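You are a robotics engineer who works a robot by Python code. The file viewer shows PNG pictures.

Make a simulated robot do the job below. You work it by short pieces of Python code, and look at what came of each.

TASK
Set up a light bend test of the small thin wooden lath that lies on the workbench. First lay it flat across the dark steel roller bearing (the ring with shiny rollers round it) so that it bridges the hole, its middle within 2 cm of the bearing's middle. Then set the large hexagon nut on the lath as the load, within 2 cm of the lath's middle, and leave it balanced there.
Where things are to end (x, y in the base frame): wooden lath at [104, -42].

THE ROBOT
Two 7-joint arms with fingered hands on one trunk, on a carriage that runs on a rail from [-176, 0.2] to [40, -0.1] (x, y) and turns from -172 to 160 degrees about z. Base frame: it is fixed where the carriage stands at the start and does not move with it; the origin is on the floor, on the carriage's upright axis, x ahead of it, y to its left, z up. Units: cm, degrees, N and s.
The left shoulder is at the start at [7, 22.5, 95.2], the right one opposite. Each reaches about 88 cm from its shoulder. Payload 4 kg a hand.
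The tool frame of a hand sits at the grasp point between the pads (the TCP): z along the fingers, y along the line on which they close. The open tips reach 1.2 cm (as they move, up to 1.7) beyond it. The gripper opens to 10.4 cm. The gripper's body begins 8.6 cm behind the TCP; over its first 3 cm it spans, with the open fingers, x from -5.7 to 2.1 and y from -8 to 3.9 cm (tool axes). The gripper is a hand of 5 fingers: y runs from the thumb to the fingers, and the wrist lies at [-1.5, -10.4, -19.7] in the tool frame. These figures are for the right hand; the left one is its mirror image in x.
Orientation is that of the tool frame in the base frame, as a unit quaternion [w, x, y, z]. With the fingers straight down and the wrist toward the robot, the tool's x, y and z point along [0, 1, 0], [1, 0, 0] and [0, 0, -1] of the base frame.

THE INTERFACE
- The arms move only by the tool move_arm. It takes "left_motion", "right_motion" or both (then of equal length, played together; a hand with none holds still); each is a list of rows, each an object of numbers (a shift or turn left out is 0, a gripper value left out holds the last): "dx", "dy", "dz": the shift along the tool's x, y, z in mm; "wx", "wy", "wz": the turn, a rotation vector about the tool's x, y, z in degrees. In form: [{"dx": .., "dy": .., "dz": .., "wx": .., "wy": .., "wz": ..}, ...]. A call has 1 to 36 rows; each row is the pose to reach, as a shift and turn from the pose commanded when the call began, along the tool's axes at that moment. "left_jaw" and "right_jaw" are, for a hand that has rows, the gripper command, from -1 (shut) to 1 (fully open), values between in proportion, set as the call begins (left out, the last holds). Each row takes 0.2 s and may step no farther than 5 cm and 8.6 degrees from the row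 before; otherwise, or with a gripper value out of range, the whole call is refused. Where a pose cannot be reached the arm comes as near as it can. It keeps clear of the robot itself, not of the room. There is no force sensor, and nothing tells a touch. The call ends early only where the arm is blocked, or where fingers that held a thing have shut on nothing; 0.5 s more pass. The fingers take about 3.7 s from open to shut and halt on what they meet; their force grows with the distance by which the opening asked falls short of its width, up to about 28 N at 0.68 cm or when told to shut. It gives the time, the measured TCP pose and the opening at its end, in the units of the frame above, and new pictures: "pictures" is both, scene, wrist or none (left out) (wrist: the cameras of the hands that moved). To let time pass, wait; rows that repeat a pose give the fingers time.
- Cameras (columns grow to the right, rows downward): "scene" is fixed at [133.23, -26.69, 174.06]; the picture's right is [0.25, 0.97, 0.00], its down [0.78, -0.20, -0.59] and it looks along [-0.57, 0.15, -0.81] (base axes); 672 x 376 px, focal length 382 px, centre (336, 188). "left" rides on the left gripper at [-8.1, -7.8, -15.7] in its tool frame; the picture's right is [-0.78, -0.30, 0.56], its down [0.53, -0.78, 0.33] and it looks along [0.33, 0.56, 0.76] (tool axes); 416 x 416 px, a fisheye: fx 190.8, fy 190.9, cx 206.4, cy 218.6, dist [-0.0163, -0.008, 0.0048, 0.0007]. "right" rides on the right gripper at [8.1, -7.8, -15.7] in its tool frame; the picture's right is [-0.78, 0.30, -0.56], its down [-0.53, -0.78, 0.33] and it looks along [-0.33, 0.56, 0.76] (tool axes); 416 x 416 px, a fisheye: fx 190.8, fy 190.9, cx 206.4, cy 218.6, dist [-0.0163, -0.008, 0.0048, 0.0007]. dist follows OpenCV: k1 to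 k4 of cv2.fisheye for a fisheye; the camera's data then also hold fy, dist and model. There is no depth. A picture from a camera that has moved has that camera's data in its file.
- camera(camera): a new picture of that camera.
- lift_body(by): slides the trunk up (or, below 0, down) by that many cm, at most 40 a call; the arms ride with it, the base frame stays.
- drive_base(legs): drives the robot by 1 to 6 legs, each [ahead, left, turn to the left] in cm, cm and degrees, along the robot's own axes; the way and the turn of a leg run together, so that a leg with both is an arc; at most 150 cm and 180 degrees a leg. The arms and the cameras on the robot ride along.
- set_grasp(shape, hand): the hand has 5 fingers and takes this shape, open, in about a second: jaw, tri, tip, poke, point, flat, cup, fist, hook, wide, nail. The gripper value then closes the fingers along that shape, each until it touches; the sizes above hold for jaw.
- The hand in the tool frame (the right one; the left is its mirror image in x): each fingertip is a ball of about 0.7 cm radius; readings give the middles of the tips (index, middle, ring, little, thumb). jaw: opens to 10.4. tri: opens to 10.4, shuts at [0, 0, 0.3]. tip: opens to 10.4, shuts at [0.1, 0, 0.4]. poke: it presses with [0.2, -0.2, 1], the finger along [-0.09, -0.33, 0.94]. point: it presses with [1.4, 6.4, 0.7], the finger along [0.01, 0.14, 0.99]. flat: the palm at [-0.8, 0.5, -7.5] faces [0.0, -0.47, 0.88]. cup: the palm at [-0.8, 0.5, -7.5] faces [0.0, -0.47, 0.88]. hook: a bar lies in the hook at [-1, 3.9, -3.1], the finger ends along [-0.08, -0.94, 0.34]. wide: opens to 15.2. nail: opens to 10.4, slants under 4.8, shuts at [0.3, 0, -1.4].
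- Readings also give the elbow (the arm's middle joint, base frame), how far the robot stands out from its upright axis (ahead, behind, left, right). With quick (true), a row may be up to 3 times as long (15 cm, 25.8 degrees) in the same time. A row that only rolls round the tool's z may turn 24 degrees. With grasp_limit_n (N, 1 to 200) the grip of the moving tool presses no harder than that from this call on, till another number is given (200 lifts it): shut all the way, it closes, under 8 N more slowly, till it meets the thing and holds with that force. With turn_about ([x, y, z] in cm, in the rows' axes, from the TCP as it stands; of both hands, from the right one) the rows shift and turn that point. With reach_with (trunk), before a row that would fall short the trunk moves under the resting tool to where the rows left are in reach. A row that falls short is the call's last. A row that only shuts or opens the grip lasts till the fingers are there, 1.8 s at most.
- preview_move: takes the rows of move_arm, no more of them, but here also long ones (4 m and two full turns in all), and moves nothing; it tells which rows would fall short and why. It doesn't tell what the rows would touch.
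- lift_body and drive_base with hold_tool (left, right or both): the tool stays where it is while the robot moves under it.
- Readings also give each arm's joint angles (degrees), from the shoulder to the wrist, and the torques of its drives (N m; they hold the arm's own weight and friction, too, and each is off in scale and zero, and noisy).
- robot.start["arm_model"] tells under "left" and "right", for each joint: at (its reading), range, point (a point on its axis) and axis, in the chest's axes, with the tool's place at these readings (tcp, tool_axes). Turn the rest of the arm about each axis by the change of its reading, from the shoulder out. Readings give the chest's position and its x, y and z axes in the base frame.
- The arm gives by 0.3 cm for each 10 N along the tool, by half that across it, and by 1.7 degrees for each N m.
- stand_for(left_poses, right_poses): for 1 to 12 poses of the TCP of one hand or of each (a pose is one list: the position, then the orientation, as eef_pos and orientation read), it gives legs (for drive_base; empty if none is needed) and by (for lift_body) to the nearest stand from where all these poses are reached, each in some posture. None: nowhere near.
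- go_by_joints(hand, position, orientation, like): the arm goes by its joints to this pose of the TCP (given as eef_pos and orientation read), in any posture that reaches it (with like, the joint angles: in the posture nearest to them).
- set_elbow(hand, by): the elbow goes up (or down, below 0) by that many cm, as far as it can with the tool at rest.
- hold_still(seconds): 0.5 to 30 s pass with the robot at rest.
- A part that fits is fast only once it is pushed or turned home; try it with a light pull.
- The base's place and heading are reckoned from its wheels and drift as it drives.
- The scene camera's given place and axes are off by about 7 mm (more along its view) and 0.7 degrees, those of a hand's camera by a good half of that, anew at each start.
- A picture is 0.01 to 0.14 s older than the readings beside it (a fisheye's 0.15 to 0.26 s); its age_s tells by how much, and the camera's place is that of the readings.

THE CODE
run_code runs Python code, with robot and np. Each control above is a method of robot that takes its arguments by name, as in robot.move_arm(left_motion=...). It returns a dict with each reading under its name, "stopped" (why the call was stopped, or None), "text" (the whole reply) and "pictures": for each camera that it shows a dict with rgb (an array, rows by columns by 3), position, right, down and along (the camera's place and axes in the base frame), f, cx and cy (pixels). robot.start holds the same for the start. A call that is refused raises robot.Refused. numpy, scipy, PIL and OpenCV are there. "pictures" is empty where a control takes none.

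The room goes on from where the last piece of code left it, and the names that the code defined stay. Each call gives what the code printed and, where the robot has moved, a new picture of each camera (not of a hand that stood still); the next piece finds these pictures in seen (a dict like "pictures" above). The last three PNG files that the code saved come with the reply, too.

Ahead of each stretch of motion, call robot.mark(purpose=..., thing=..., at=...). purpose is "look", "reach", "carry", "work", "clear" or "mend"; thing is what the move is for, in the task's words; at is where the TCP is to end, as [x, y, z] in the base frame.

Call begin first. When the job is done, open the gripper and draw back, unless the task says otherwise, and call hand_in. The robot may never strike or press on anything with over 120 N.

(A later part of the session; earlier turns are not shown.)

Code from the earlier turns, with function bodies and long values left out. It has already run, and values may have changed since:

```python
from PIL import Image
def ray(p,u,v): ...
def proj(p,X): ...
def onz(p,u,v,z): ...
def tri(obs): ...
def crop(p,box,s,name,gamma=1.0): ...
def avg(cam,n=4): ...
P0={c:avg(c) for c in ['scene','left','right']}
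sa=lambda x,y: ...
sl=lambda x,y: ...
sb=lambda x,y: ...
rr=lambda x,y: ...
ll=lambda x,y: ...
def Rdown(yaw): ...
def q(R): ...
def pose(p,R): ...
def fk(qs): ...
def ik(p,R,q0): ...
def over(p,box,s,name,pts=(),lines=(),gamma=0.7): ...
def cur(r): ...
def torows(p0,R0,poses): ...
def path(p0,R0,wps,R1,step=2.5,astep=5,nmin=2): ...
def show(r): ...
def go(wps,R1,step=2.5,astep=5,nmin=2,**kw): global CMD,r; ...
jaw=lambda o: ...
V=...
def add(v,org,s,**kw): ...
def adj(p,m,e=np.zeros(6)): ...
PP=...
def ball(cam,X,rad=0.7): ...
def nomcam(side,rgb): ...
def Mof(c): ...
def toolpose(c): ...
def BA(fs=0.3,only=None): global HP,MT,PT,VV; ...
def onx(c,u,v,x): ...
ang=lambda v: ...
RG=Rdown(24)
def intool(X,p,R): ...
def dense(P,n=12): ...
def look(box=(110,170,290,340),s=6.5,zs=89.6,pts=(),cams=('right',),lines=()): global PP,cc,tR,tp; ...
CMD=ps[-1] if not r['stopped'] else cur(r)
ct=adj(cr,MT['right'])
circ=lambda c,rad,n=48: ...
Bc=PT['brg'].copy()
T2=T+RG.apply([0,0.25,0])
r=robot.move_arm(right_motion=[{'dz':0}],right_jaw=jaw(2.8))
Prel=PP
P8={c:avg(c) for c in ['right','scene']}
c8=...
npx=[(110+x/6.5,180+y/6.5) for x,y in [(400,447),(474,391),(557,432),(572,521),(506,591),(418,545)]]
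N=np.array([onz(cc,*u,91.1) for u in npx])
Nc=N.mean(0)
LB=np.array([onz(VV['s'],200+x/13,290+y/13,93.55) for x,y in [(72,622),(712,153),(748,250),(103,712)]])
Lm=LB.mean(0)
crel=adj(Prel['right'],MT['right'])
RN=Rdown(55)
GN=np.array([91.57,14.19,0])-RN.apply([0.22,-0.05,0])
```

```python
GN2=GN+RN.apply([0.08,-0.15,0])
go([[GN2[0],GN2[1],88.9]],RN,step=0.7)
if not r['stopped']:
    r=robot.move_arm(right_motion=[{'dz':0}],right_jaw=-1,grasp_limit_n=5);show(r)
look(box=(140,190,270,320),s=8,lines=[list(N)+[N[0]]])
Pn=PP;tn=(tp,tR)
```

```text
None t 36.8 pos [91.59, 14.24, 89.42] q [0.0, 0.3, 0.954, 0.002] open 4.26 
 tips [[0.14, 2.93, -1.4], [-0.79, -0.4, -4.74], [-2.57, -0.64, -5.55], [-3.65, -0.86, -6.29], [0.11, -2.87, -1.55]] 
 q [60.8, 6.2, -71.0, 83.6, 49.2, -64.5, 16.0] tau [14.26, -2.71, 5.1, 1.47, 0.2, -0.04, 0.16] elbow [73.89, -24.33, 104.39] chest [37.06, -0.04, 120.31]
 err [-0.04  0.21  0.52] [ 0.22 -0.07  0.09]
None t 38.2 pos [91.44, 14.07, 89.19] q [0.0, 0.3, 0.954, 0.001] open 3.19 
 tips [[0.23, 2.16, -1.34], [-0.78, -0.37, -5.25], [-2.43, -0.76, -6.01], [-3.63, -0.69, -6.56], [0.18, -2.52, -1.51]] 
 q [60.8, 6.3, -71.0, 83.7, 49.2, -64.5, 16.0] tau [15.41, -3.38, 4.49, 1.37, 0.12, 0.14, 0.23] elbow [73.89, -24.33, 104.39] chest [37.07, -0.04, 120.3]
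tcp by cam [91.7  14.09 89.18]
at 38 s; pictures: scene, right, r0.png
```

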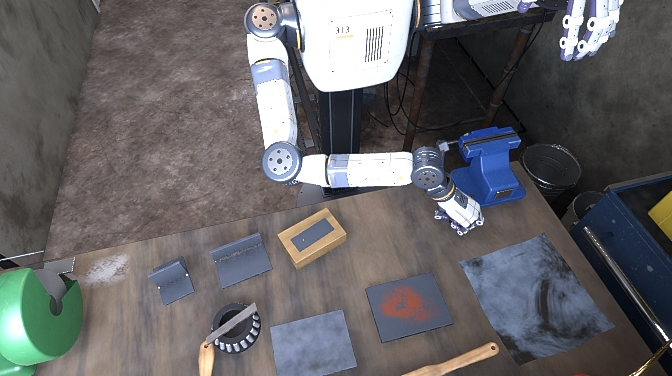

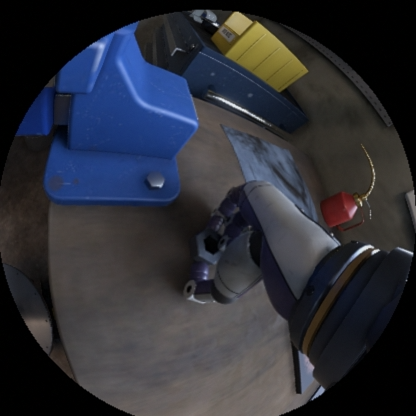

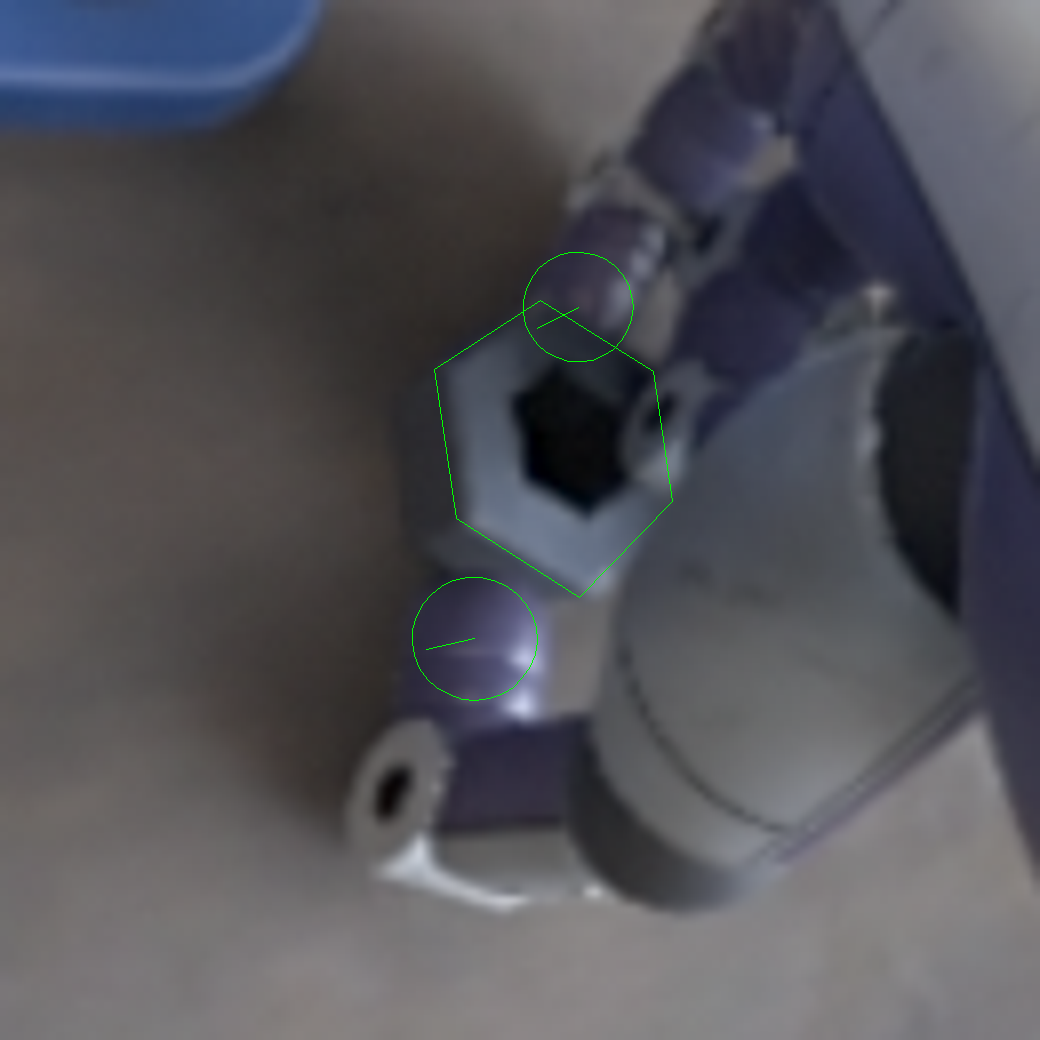

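```python
robot.mark(purpose='carry',thing='large hexagon nut',at=[104.7,-42.4,93.2])
p0,R0=CMD
ps=[(p0+[0,0,z],R0) for z in (0.6,1.4,2.2,3.0)]+[(p0+np.array(v),R0) for v in ([0,-0.1,4.0],[0.1,-0.4,5.1],[0.2,-1.0,6.0])]
r=robot.move_arm(right_motion=torows(p0,R0,ps));show(r);CMD=ps[-1] if not r['stopped'] else cur(r)
look(box=(140,190,270,320),s=8)
crop(PP['right'],(178,215,238,275),17,'r1.png',0.55);crop(Pn['right'],(178,215,238,275),17,'r2.png',0.5)
```

```text
None t 40.1 pos [91.63, 13.07, 94.94] q [0.0, 0.302, 0.953, -0.001] open 3.1 
 tips [[0.23, 2.16, -1.34], [-0.72, -0.3, -5.75], [-2.53, -0.49, -6.43], [-3.72, -0.68, -6.95], [0.05, -2.36, -1.53]] 
 q [65.1, 7.3, -67.5, 87.4, 53.0, -70.7, 16.7] tau [18.15, -4.01, 6.99, 1.91, -0.04, 0.62, 0.18] elbow [75.33, -24.92, 106.65] chest [37.24, -0.07, 120.21]
tcp by cam [91.79 13.07 94.87]
at 40 s; pictures: scene, right, r0.png, r1.png, r2.png
```

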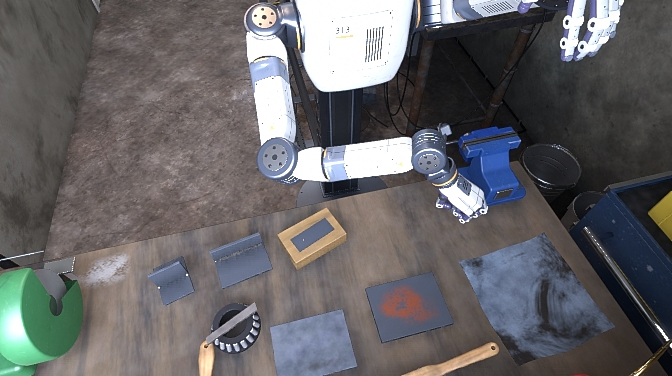

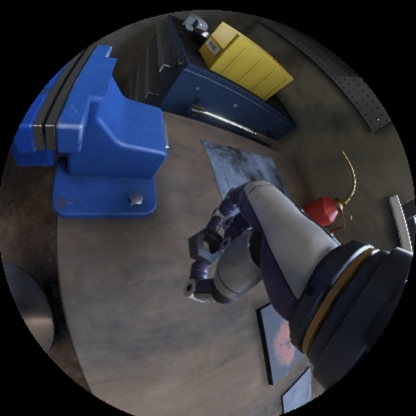

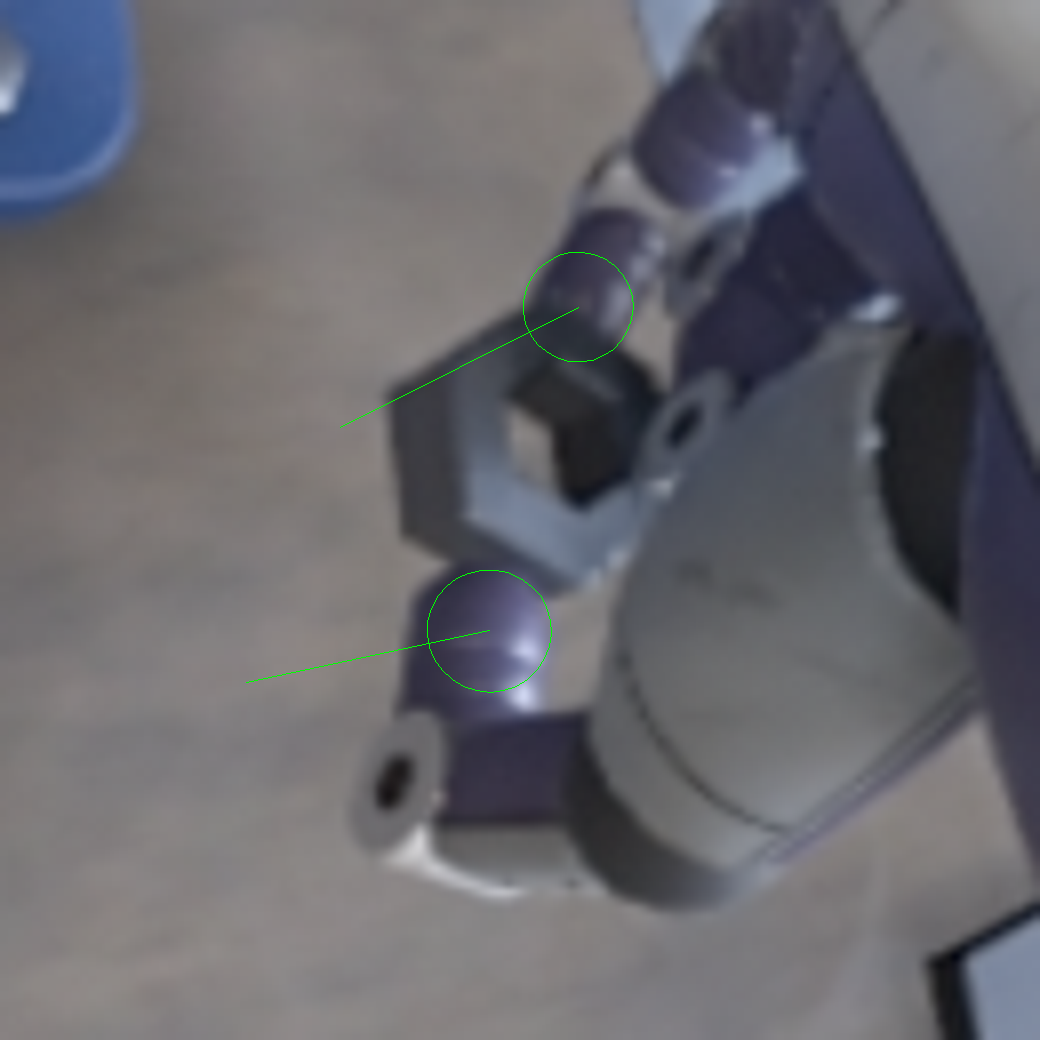

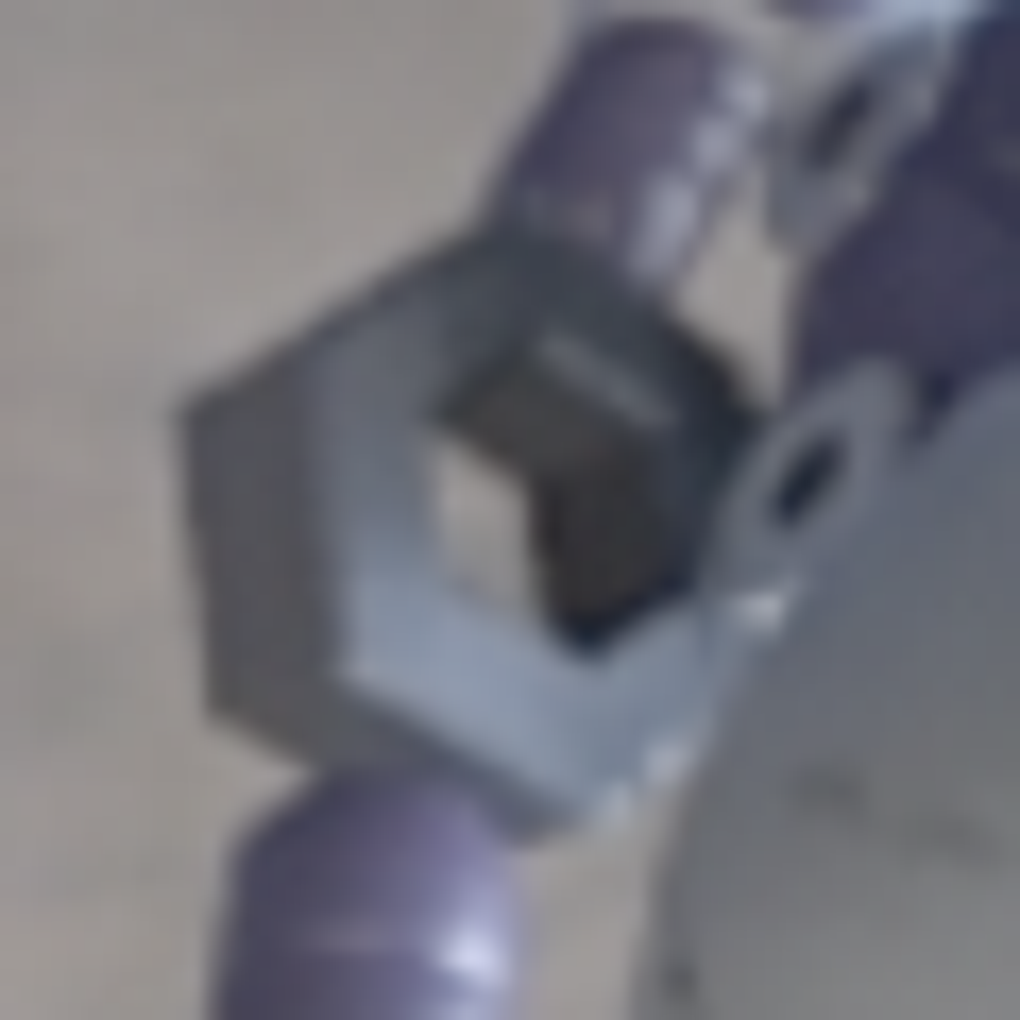

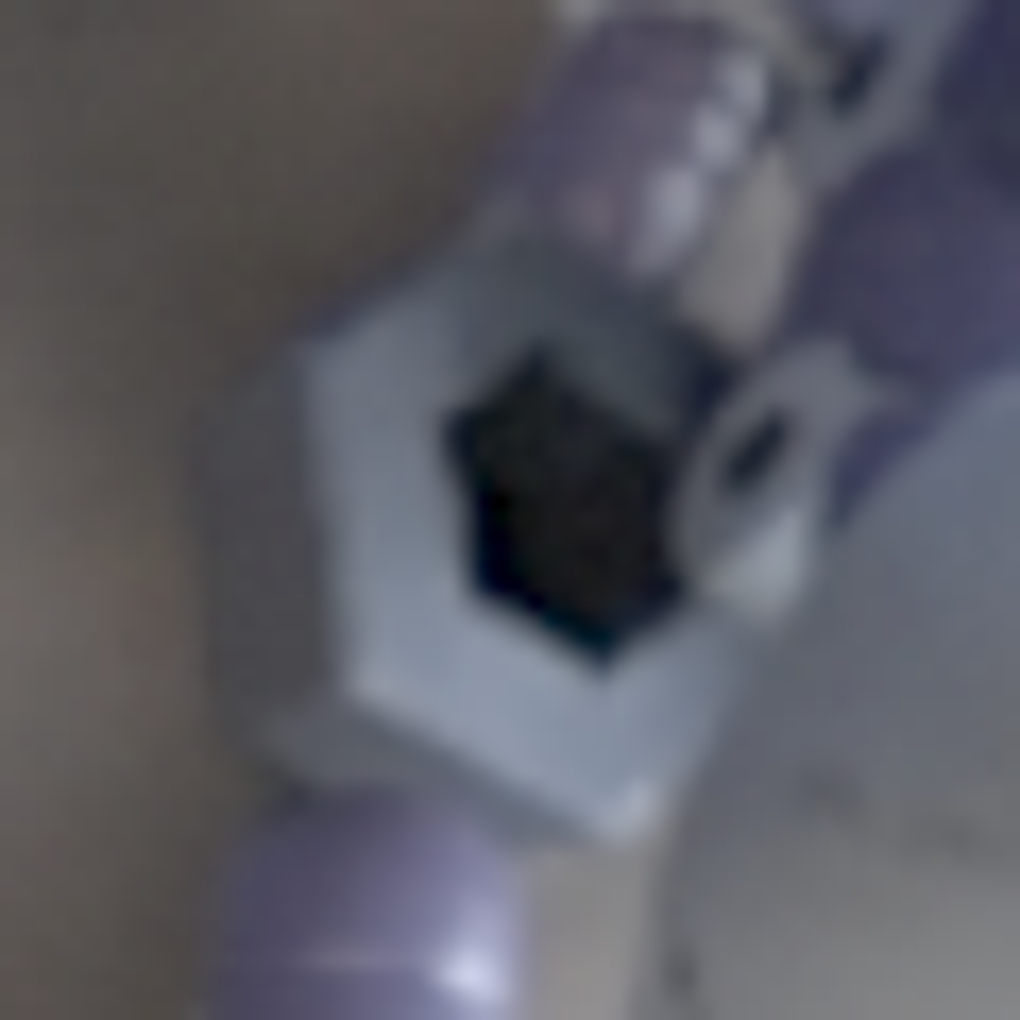

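```python
NT=np.array([onz(ct,178+x/17,215+y/17,-1.95) for x,y in [(300,350),(510,220),(735,370),(595,820),(342,675)]]);print(NT)
NB=np.array([onz(ct,178+x/17,215+y/17,-0.5) for x,y in [(176,405),(208,718)]]);print(NB)
nt=(NT[1]+NT[3]+NT[2]+NT[4])/4;print('nut in tool',nt)
LT=np.array([onz(ct,120+x/7,180+y/7,-0.95) for x,y in [(182,250),(266,164),(660,540),(670,425)]]);print('lath in tool at release',LT)
lm=np.array([LT[:2,0].mean()-5.8,LT[:,1].mean(),0]);print(lm)
T3=T2+RG.apply(np.r_[(lm-nt)[:2],0]);print(T3)
robot.mark(purpose='carry',thing='large hexagon nut',at=[float(T3[0]),float(T3[1]),93.1])
go([[94,3,99.5],[100,-22,100.5],[T3[0]-0.3,T3[1]+2.5,98],[T3[0],T3[1],94.3]],RG,step=4.0)
look(box=(130,185,270,320),s=8,zs=93.6,cams=('right','scene','left'))
```

```text
[[ 1.9   0.04 -1.95]
 [ 0.99  1.49 -1.95]
 [-0.71  1.5  -1.95]
 [-0.71 -1.47 -1.95]
 [ 1.02 -1.48 -1.95]]
[[ 1.89  0.14 -0.5 ]
 [ 1.01 -1.45 -0.5 ]]
nut in tool [ 0.15  0.01 -1.95]
lath in tool at release [[ 6.57 -0.43 -0.95]
 [ 6.18  1.32 -0.95]
 [-1.24 -0.34 -0.95]
 [-0.81  1.38 -0.95]]
[0.57 0.48 0.  ]
[104.98 -42.21  93.03]
None t 45.8 pos [104.77, -42.36, 94.5] q [0.0, 0.547, 0.837, -0.001] open 3.1 
 tips [[0.23, 2.16, -1.34], [-0.72, -0.3, -5.75], [-2.53, -0.49, -6.43], [-3.72, -0.68, -6.95], [0.05, -2.36, -1.53]] 
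 q [60.1, 51.7, -46.7, 64.8, 78.4, -63.8, -21.8] tau [16.85, 5.16, 6.93, 1.93, 0.44, 0.75, 0.27] elbow [64.11, -48.59, 110.49] chest [37.1, -0.07, 120.13]
 err [-0.21 -0.15  0.2 ] [-0.1   0.06 -0.33]
tcp by cam [104.87 -42.28  94.39]
at 46 s; pictures: scene, right, r0.png
```

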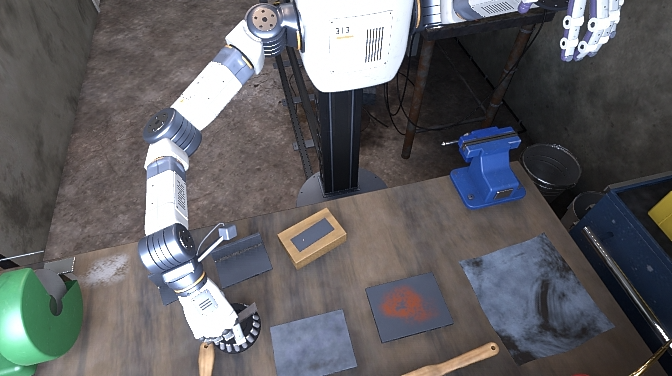

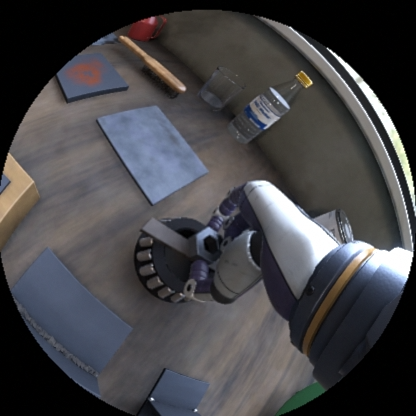

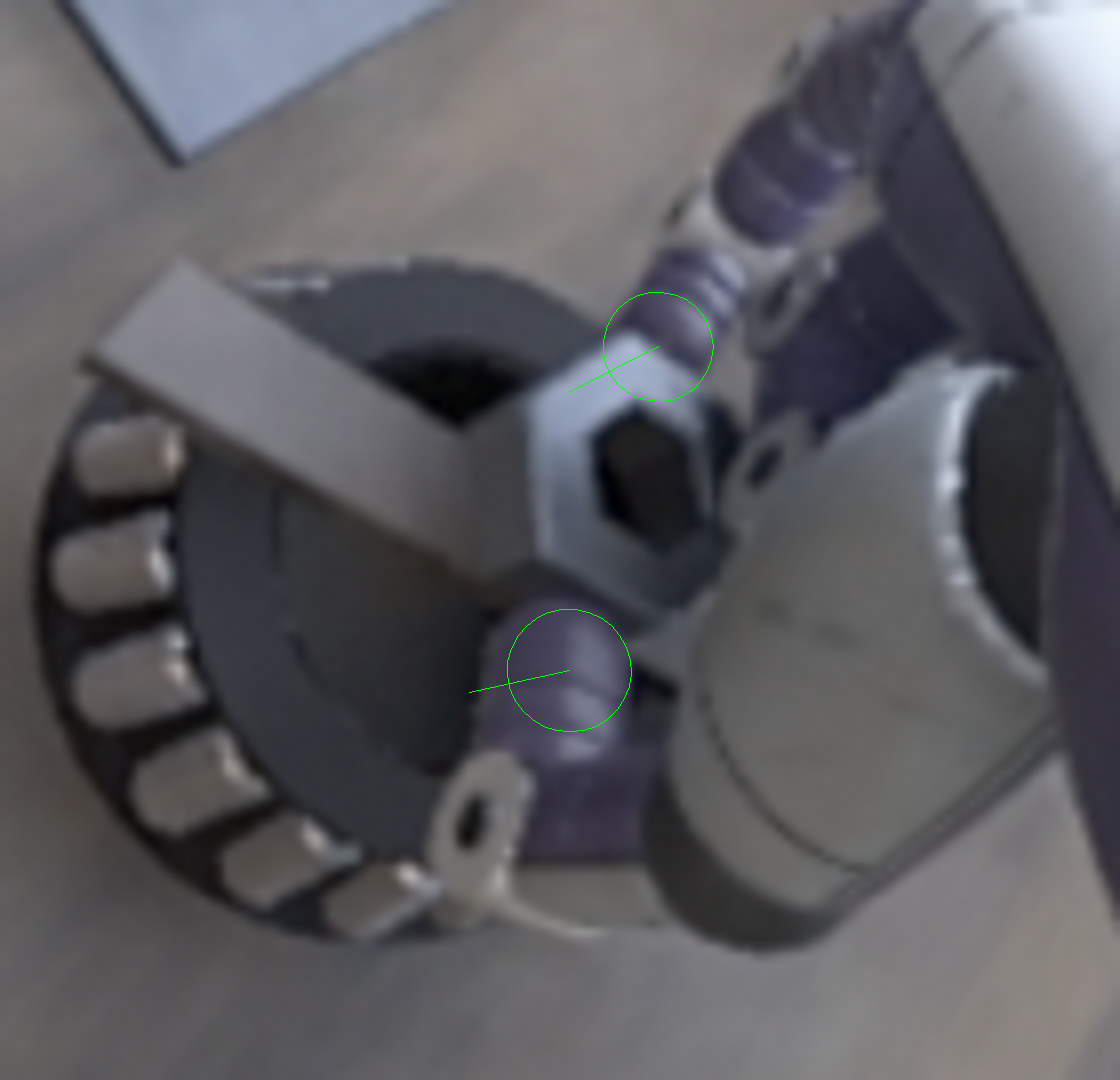

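```python
Ph=PP
for z in (0.5,0.7,0.9):
    LT=np.array([onz(ct,130+x/8,185+y/8,z) for x,y in [(87,352),(181,256),(430,548),(450,422),(680,680)]]);print(z,LT[:,:2].tolist().__len__(),LT[:,:2].T)
NT=np.array([onz(ct,130+x/8,185+y/8,-1.95) for x,y in [(525,402),(628,333),(662,620),(540,556)]]);print(NT)
V['r8']=(P8['right'],'right',0);V['rrel']=(Prel['right'],'right',0);V['rh']=(Ph['right'],'right',0)
add('r8',(115,195),9,K1=(200,380),K2=(292,292),plNR=(302,178));add('rrel',(120,180),7,K1=(182,250),K2=(266,164),plNR=(270,90));add('rh',(130,185),8,K1=(87,352),K2=(181,256),plNR=(186,160))
add('s',(200,290),13,K1=(712,153),K2=(748,250))
MT0=MT;BA(only=('K','plNR','brg','M'))
for k in('K1','K2'):print(HP['rh'][1].inv().apply(PT[k]-HP['rh'][0]))
```

```text
0.5 5 [[ 6.25  5.82  1.38  1.77 -2.68]
 [-1.15  0.59 -1.02  0.65 -0.91]]
0.7 5 [[ 6.24  5.8   1.3   1.7  -2.8 ]
 [-1.07  0.69 -0.93  0.75 -0.82]]
0.9 5 [[ 6.22  5.78  1.22  1.63 -2.93]
 [-0.98  0.8  -0.85  0.86 -0.74]]
[[ 1.91  0.07 -1.95]
 [ 0.99  1.65 -1.95]
 [-0.66 -1.42 -1.95]
 [ 1.08 -1.49 -1.95]]
rms 0.22658534859632823 {'scene': array([ 0.71, -0.2 ,  0.81, -0.34, -0.93,  0.22,  0.02]), 'right': array([ 0.37,  0.32, -0.32,  0.22,  0.24,  0.16, -0.01]), 'left': array([ 0.  ,  0.11,  0.01,  0.29,  0.01, -0.11,  0.03])} drift [-0.33  0.02  0.    0.   -0.   -0.  ] 
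tips res [-0.66  1.55 -0.01  0.27 -0.12  0.64  0.76 -1.91  2.01  1.14 -0.42 -0.24
 -0.03  0.14 -0.33 -0.09 -0.23  0.2   0.3   0.17  0.02 -1.24  0.42 -0.7
  0.76 -0.63  1.4   0.63  0.6   0.3   0.01 -1.04]
{'r0': array([ 58.4 , -27.35, 115.16]), 'r2': array([ 95.73, -27.36, 115.13]), 'r3': array([101.6 , -22.07,  96.75]), 'r4': array([101.97, -22.64,  90.28]), 'r8': array([104.35, -42.08,  98.17]), 'rrel': array([104.52, -42.89,  92.69]), 'rh': array([104.89, -42.32,  94.41])}
K1 [101.31 -37.08  93.93] [0.08 0.06 0.15]
K2 [103.05 -36.76  93.93] [0.09 0.06 0.14]
M1 [ 93.69 -11.12  90.23] [0.09 0.1  0.19]
M2 [ 95.34 -10.87  90.36] [0.09 0.09 0.17]
brg [104.26 -42.22  93.07] [0.1  0.09 0.14]
plNR [106.21 -35.12  90.05] [0.09 0.06 0.13]
[ 6.24 -1.17  0.47]
[5.83 0.55 0.47]
at 46 s; pictures: none, as the robot has not moved
```

```python
T4=T3+RG.apply([0.05,-0.2,0])
go([[T4[0],T4[1],93.25]],RG,step=0.5)
look(box=(130,185,270,320),s=8,zs=93.8)
```

```text
None t 47.0 pos [104.6, -42.31, 93.6] q [0.001, 0.547, 0.837, 0.001] open 3.16 
 tips [[0.23, 2.16, -1.34], [-0.72, -0.3, -5.75], [-2.53, -0.49, -6.43], [-3.72, -0.68, -6.95], [0.05, -2.36, -1.53]] 
 q [59.0, 51.7, -46.6, 64.7, 78.4, -62.8, -22.1] tau [14.11, 4.8, 5.28, 1.29, 0.35, 0.38, 0.31] elbow [64.01, -48.06, 109.61] chest [37.05, -0.05, 120.14]
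 err [-0.17 -0.06  0.35] [ 0.03 -0.16 -0.33]
tcp by cam [104.7  -42.36  93.44]
at 47 s; pictures: scene, right, r0.png
```

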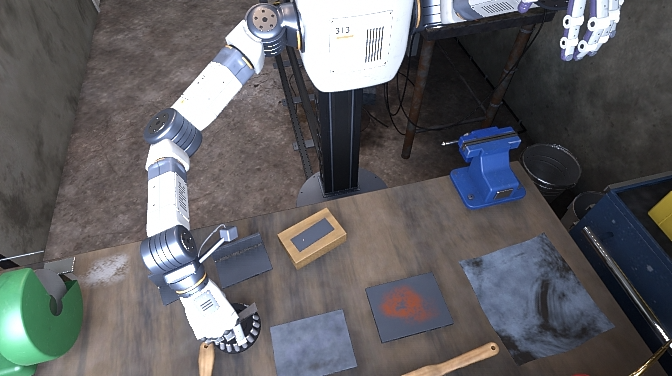

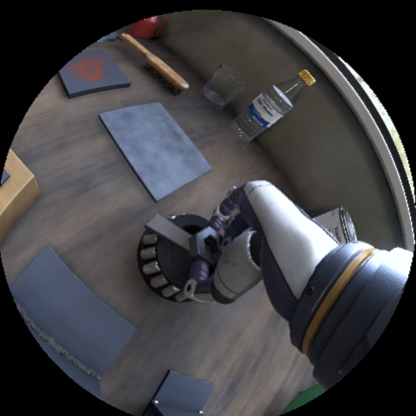

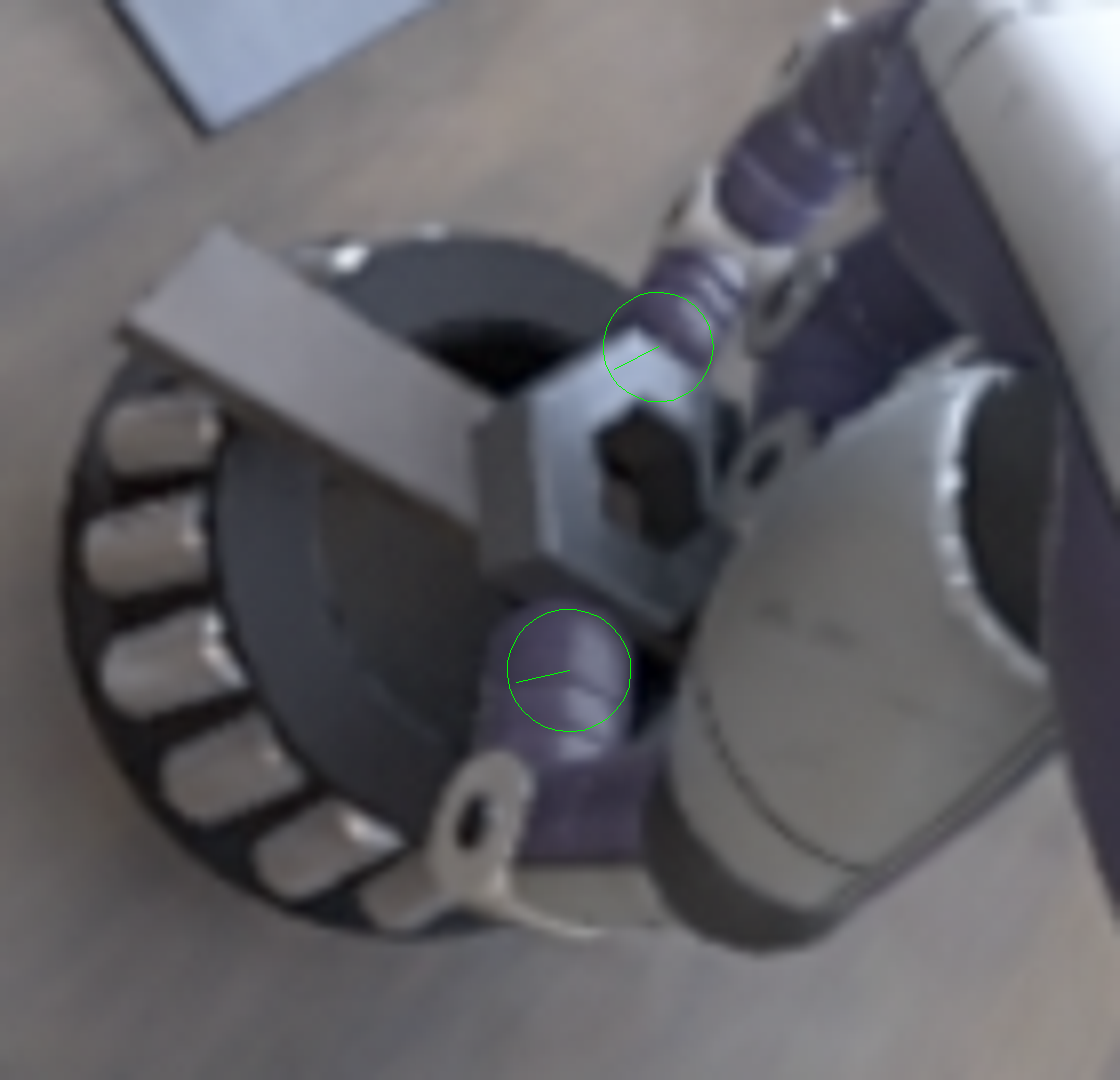

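```python
LT=np.array([onz(ct,130+x/8,185+y/8,-0.52) for x,y in [(123,322),(219,222),(470,522),(492,402),(470,430),(482,574)]]);print(LT)
NT=np.array([onz(ct,130+x/8,185+y/8,-2.0) for x,y in [(528,400),(632,328),(668,622),(546,552)]]);print(NT)
crop(PP['right'],(168,215,238,280),15,'r1.png',0.5)
```

```text
[[ 6.16 -1.04 -0.52]
 [ 5.75  0.7  -0.52]
 [ 1.42 -0.9  -0.52]
 [ 1.73  0.65 -0.52]
 [ 1.86  0.16 -0.52]
 [ 1.04 -1.41 -0.52]]
[[ 1.91  0.09 -2.  ]
 [ 0.99  1.71 -2.  ]
 [-0.71 -1.43 -2.  ]
 [ 1.05 -1.44 -2.  ]]
at 47 s; pictures: r1.png
```

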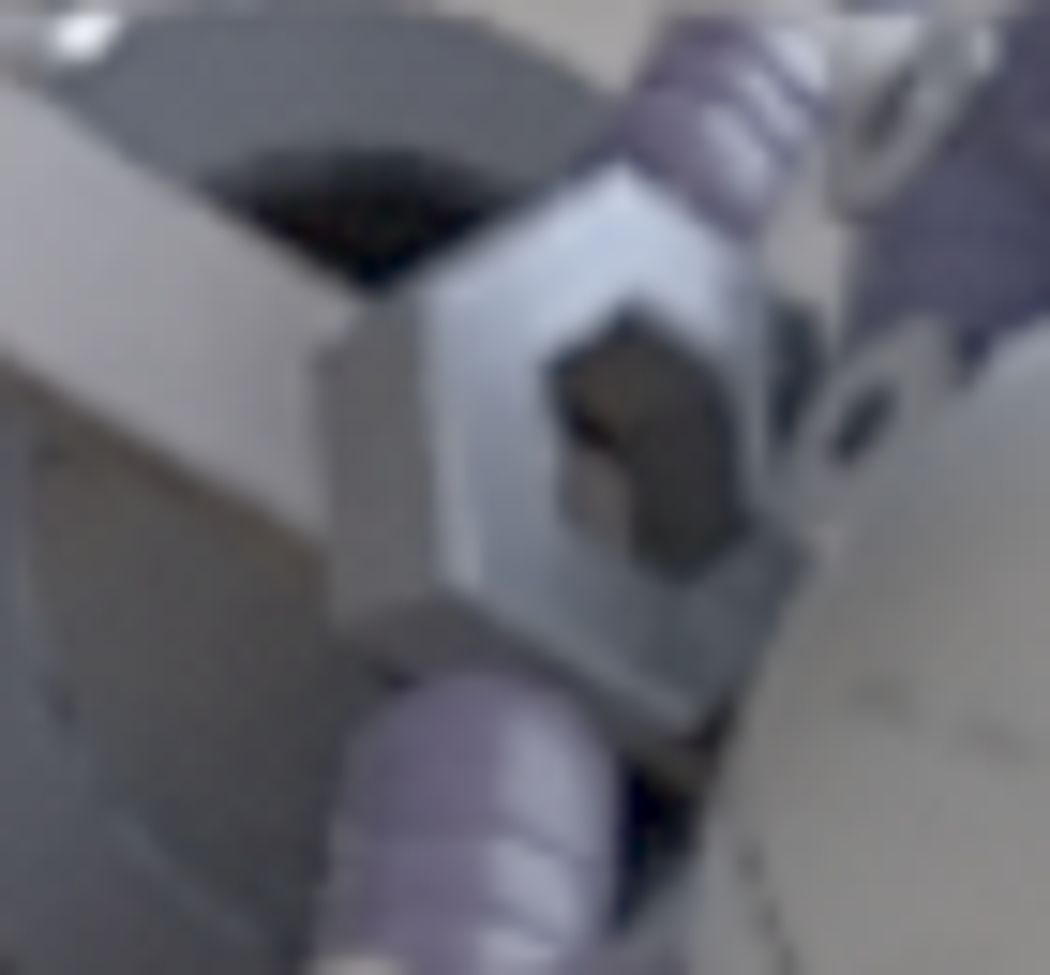

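```python
p0,R0=CMD;sh=RG.apply([0,-0.3,0])
ps=[(p0+[0,0,0.35],R0),(p0+sh*0.5+[0,0,0.45],R0),(p0+sh+[0,0,0.35],R0),(p0+sh+[0,0,0.15],R0),(p0+sh+[0,0,0.03],R0)]
r=robot.move_arm(right_motion=torows(p0,R0,ps));show(r);CMD=ps[-1]
look(box=(130,185,270,320),s=8,zs=93.8)
crop(PP['right'],(168,215,238,280),15,'r1.png',0.5)
```

```text
None t 48.3 pos [104.34, -42.38, 93.59] q [0.001, 0.547, 0.837, 0.001] open 3.16 
 tips [[0.23, 2.16, -1.34], [-0.72, -0.3, -5.75], [-2.53, -0.49, -6.43], [-3.72, -0.68, -6.95], [0.05, -2.36, -1.53]] 
 q [58.6, 52.2, -46.4, 65.6, 78.5, -62.8, -21.8] tau [14.41, 4.97, 5.29, 1.51, 0.24, 0.38, 0.27] elbow [63.72, -48.48, 110.11] chest [37.05, -0.05, 120.14]
tcp by cam [104.42 -42.45  93.64]
at 48 s; pictures: scene, r0.png, r1.png
```

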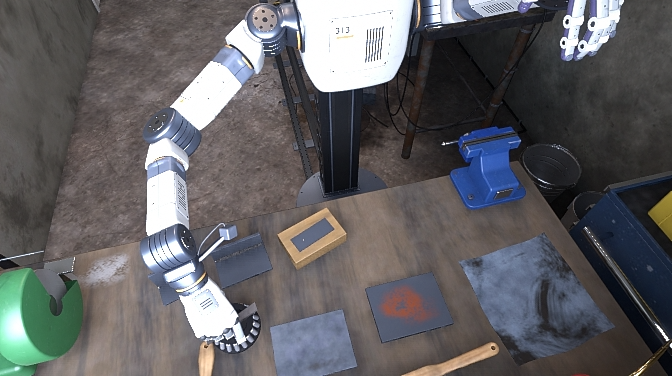

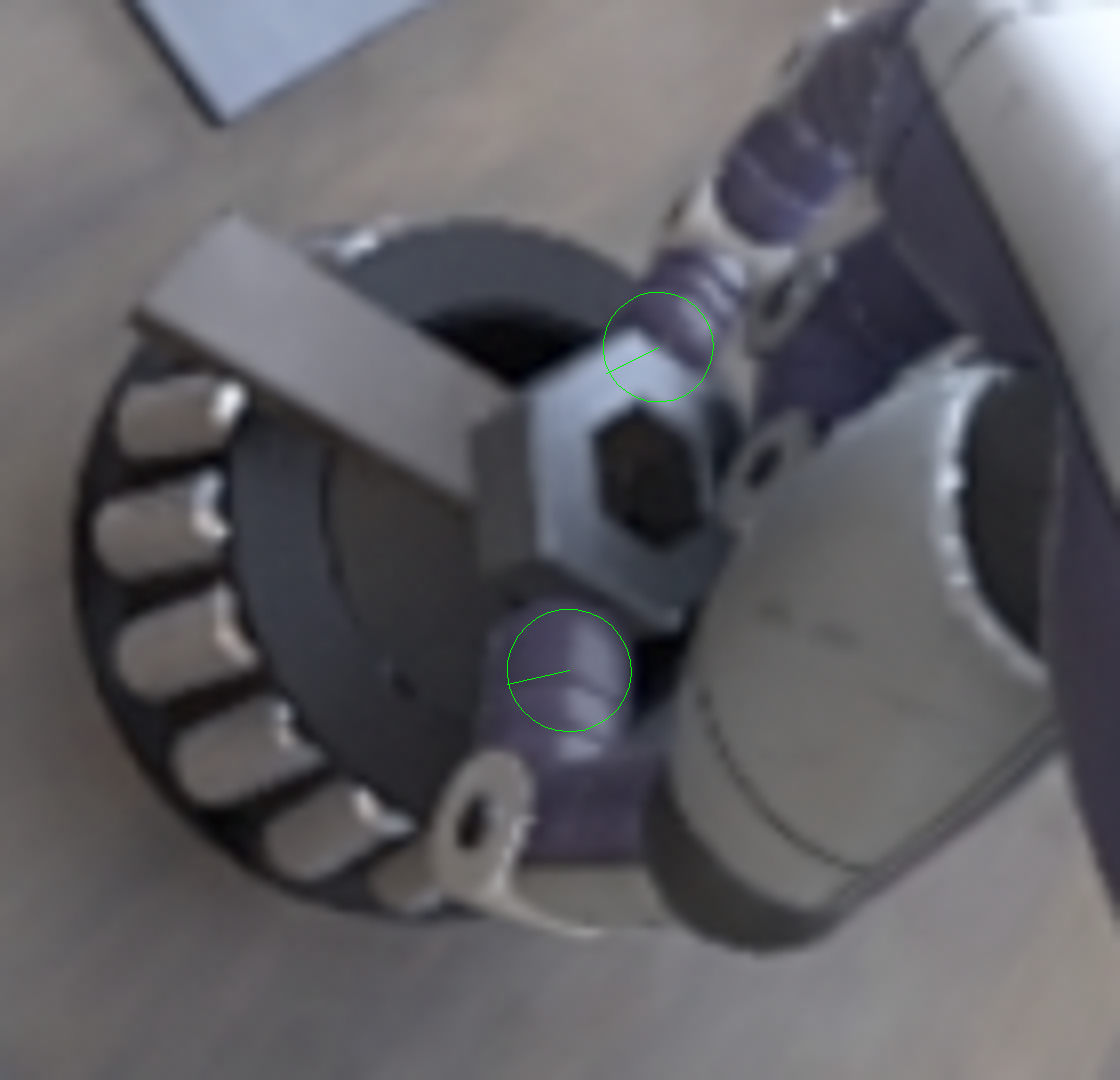

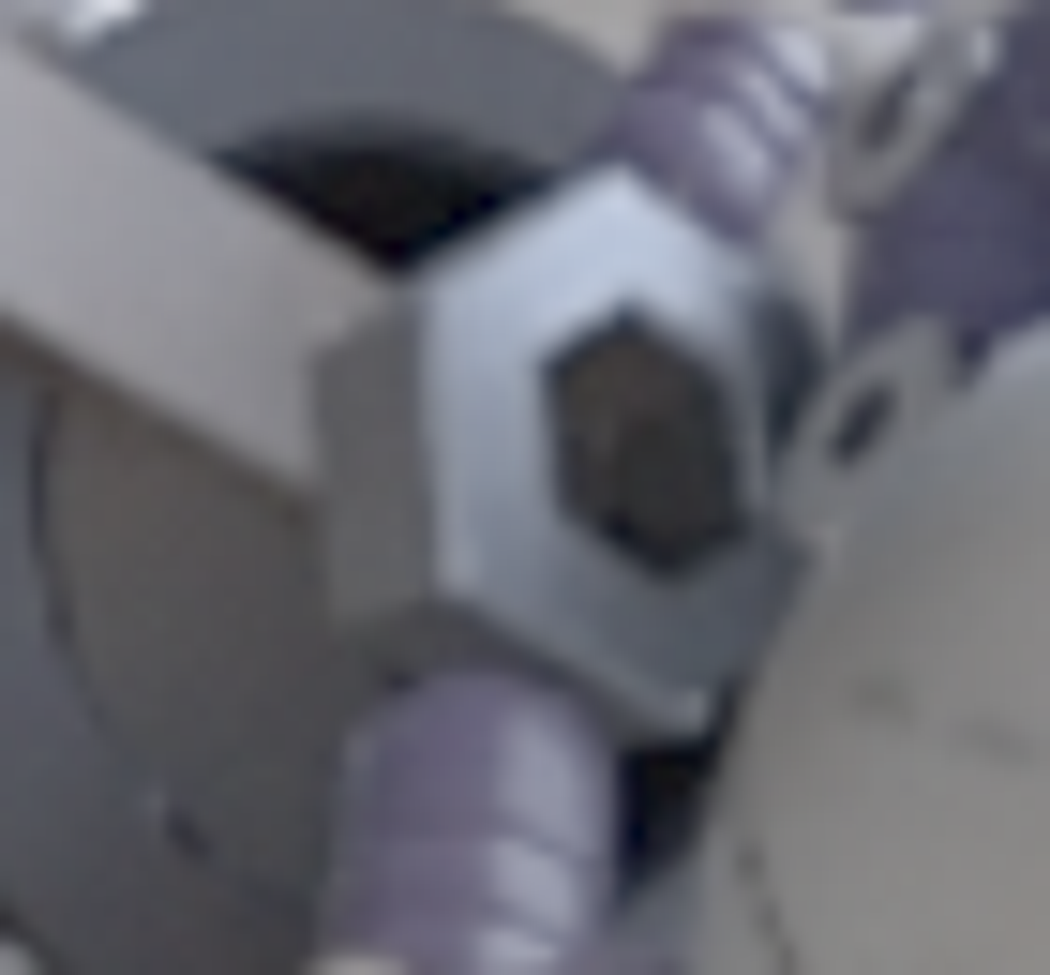

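```python
print(np.array([onz(ct,168+x/15,215+y/15,-0.52) for x,y in [(300,485),(385,285),(312,358)]]))
robot.mark(purpose='clear',thing='large hexagon nut',at=[94,-46,108])
r=robot.move_arm(right_motion=[{'dz':0}],right_jaw=jaw(4.7));show(r)
look(box=(130,185,270,320),s=8,zs=93.8)
```

```text
[[ 1.6  -0.68 -0.52]
 [ 1.57  0.9  -0.52]
 [ 1.85  0.15 -0.52]]
None t 49.6 pos [104.31, -42.36, 93.59] q [0.001, 0.547, 0.837, 0.0] open 4.66 
 tips [[0.12, 3.1, -1.43], [-0.83, -0.33, -4.81], [-2.43, -0.64, -5.66], [-3.62, -0.81, -6.15], [0.01, -3.19, -1.41]] 
 q [58.5, 52.2, -46.4, 65.6, 78.5, -62.7, -21.8] tau [16.15, 5.85, 6.17, 1.35, 0.37, 0.48, 0.33] elbow [63.33, -48.31, 109.88] chest [37.09, -0.06, 120.13]
tcp by cam [104.37 -42.44  93.33]
at 50 s; pictures: scene, right, r0.png
```

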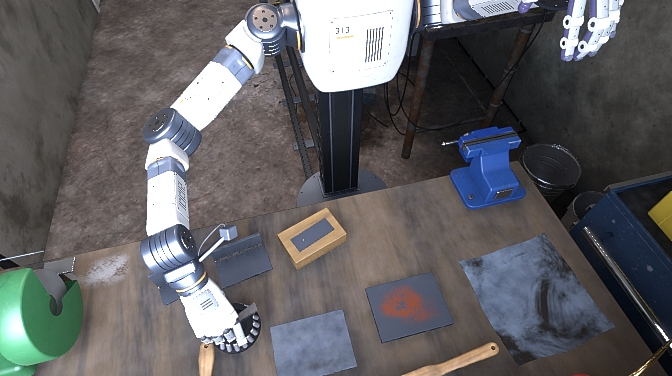

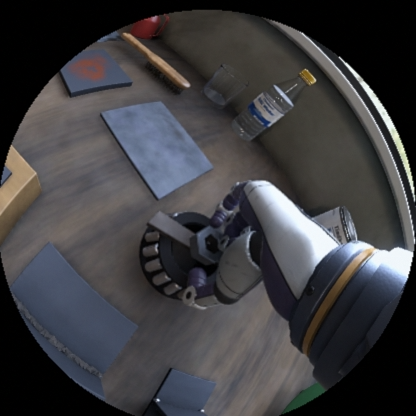

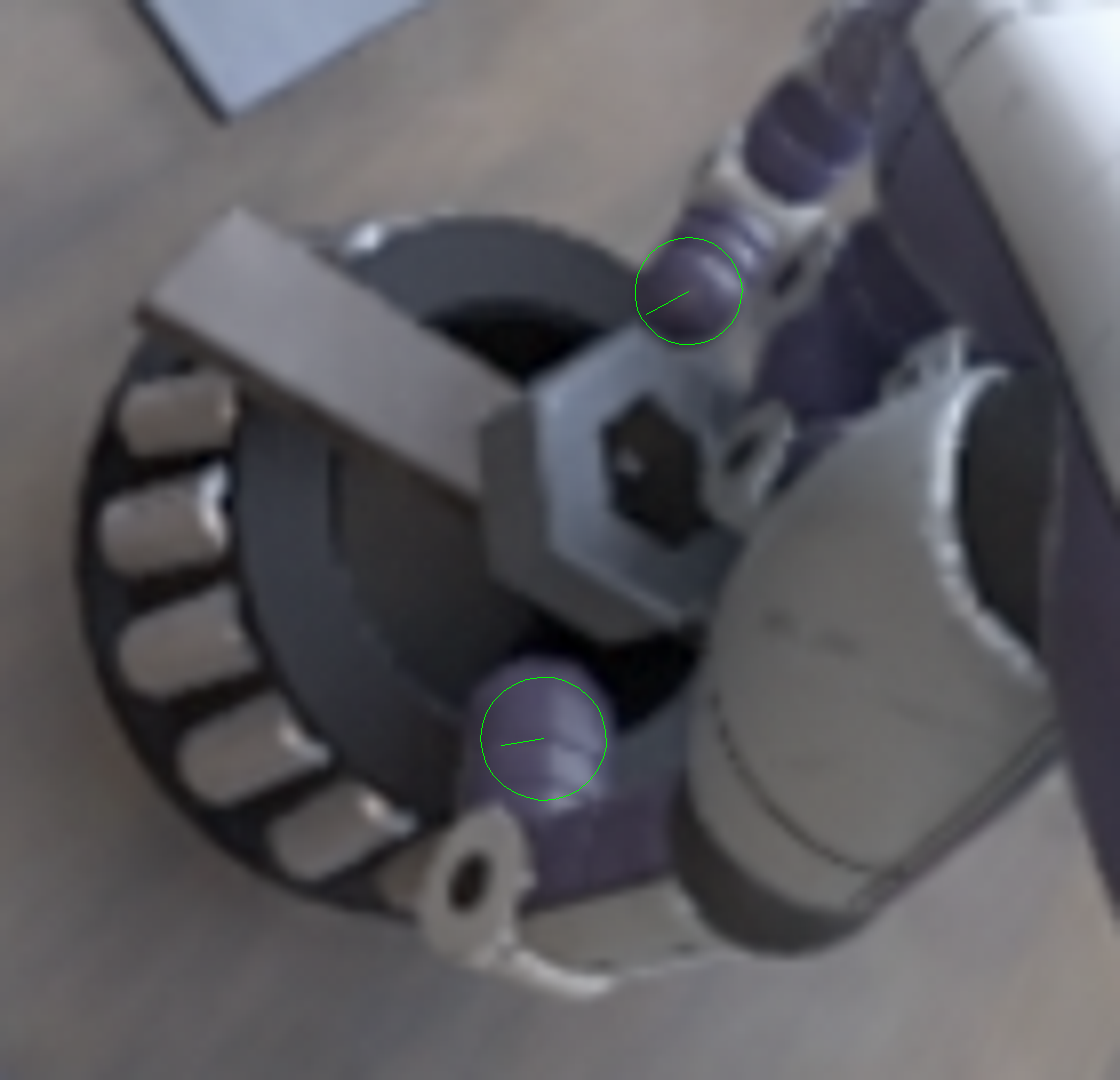

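```python
p0,R0=CMD
ps=[(p0+[0,0,z],R0) for z in (0.5,1.4,2.7,4.4)]
r=robot.move_arm(right_motion=torows(p0,R0,ps));show(r);CMD=ps[-1]
if not r['stopped']:
    go([CMD[0]+[-1,-0.3,4],[94,-46,108]],RG,step=3.2,right_jaw=1)
PF={c:avg(c) for c in ['scene','right','left']}
sf=dict(VV['s']);sf['rgb']=PF['scene']['rgb'];cf=adj(PF['right'],MT['right'])
over(sf,(200,290,275,365),13,'s_a.png')
u=proj(cf,[104.4,-42.3,93.5]).astype(int);fb=(int(u[0]-45),int(u[1]-45),int(u[0]+45),int(u[1]+45));print(fb)
over(cf,fb,11,'r0.png')
Image.fromarray(np.vstack([P0['scene']['rgb'][110:],PF['scene']['rgb'][110:]]).astype(np.uint8)).resize((1344,1064),Image.BICUBIC).save('cmp.png')
```

```text
None t 51.0 pos [104.28, -42.37, 97.74] q [0.001, 0.547, 0.837, 0.0] open 4.56 
 tips [[0.12, 3.1, -1.43], [-0.91, -0.43, -4.65], [-2.49, -0.66, -5.61], [-3.62, -0.81, -6.15], [0.01, -3.19, -1.41]] 
 q [62.4, 52.8, -45.6, 66.8, 78.1, -67.5, -20.1] tau [16.49, 4.56, 6.17, 1.92, 0.35, 0.56, 0.23] elbow [64.13, -48.79, 111.42] chest [37.07, -0.06, 120.13]
None t 53.1 pos [93.76, -45.84, 108.15] q [0.001, 0.547, 0.837, 0.0] open 10.4 
 tips [[-0.05, 5.79, 0.17], [-0.91, -0.43, -4.65], [-2.49, -0.66, -5.61], [-3.62, -0.81, -6.15], [0.07, -6.06, 0.23]] 
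 q [61.9, 71.7, -39.9, 87.3, 88.3, -76.5, -13.5] tau [12.27, 5.41, 7.06, -0.38, 0.37, 0.49, 0.26] elbow [55.37, -54.46, 116.13] chest [37.11, -0.07, 120.18]
 err [-0.24  0.16  0.15] [-0.06 -0.1  -0.33]
(136, 173, 226, 263)
at 53 s; pictures: scene, right, s_a.png, r0.png, cmp.png
```

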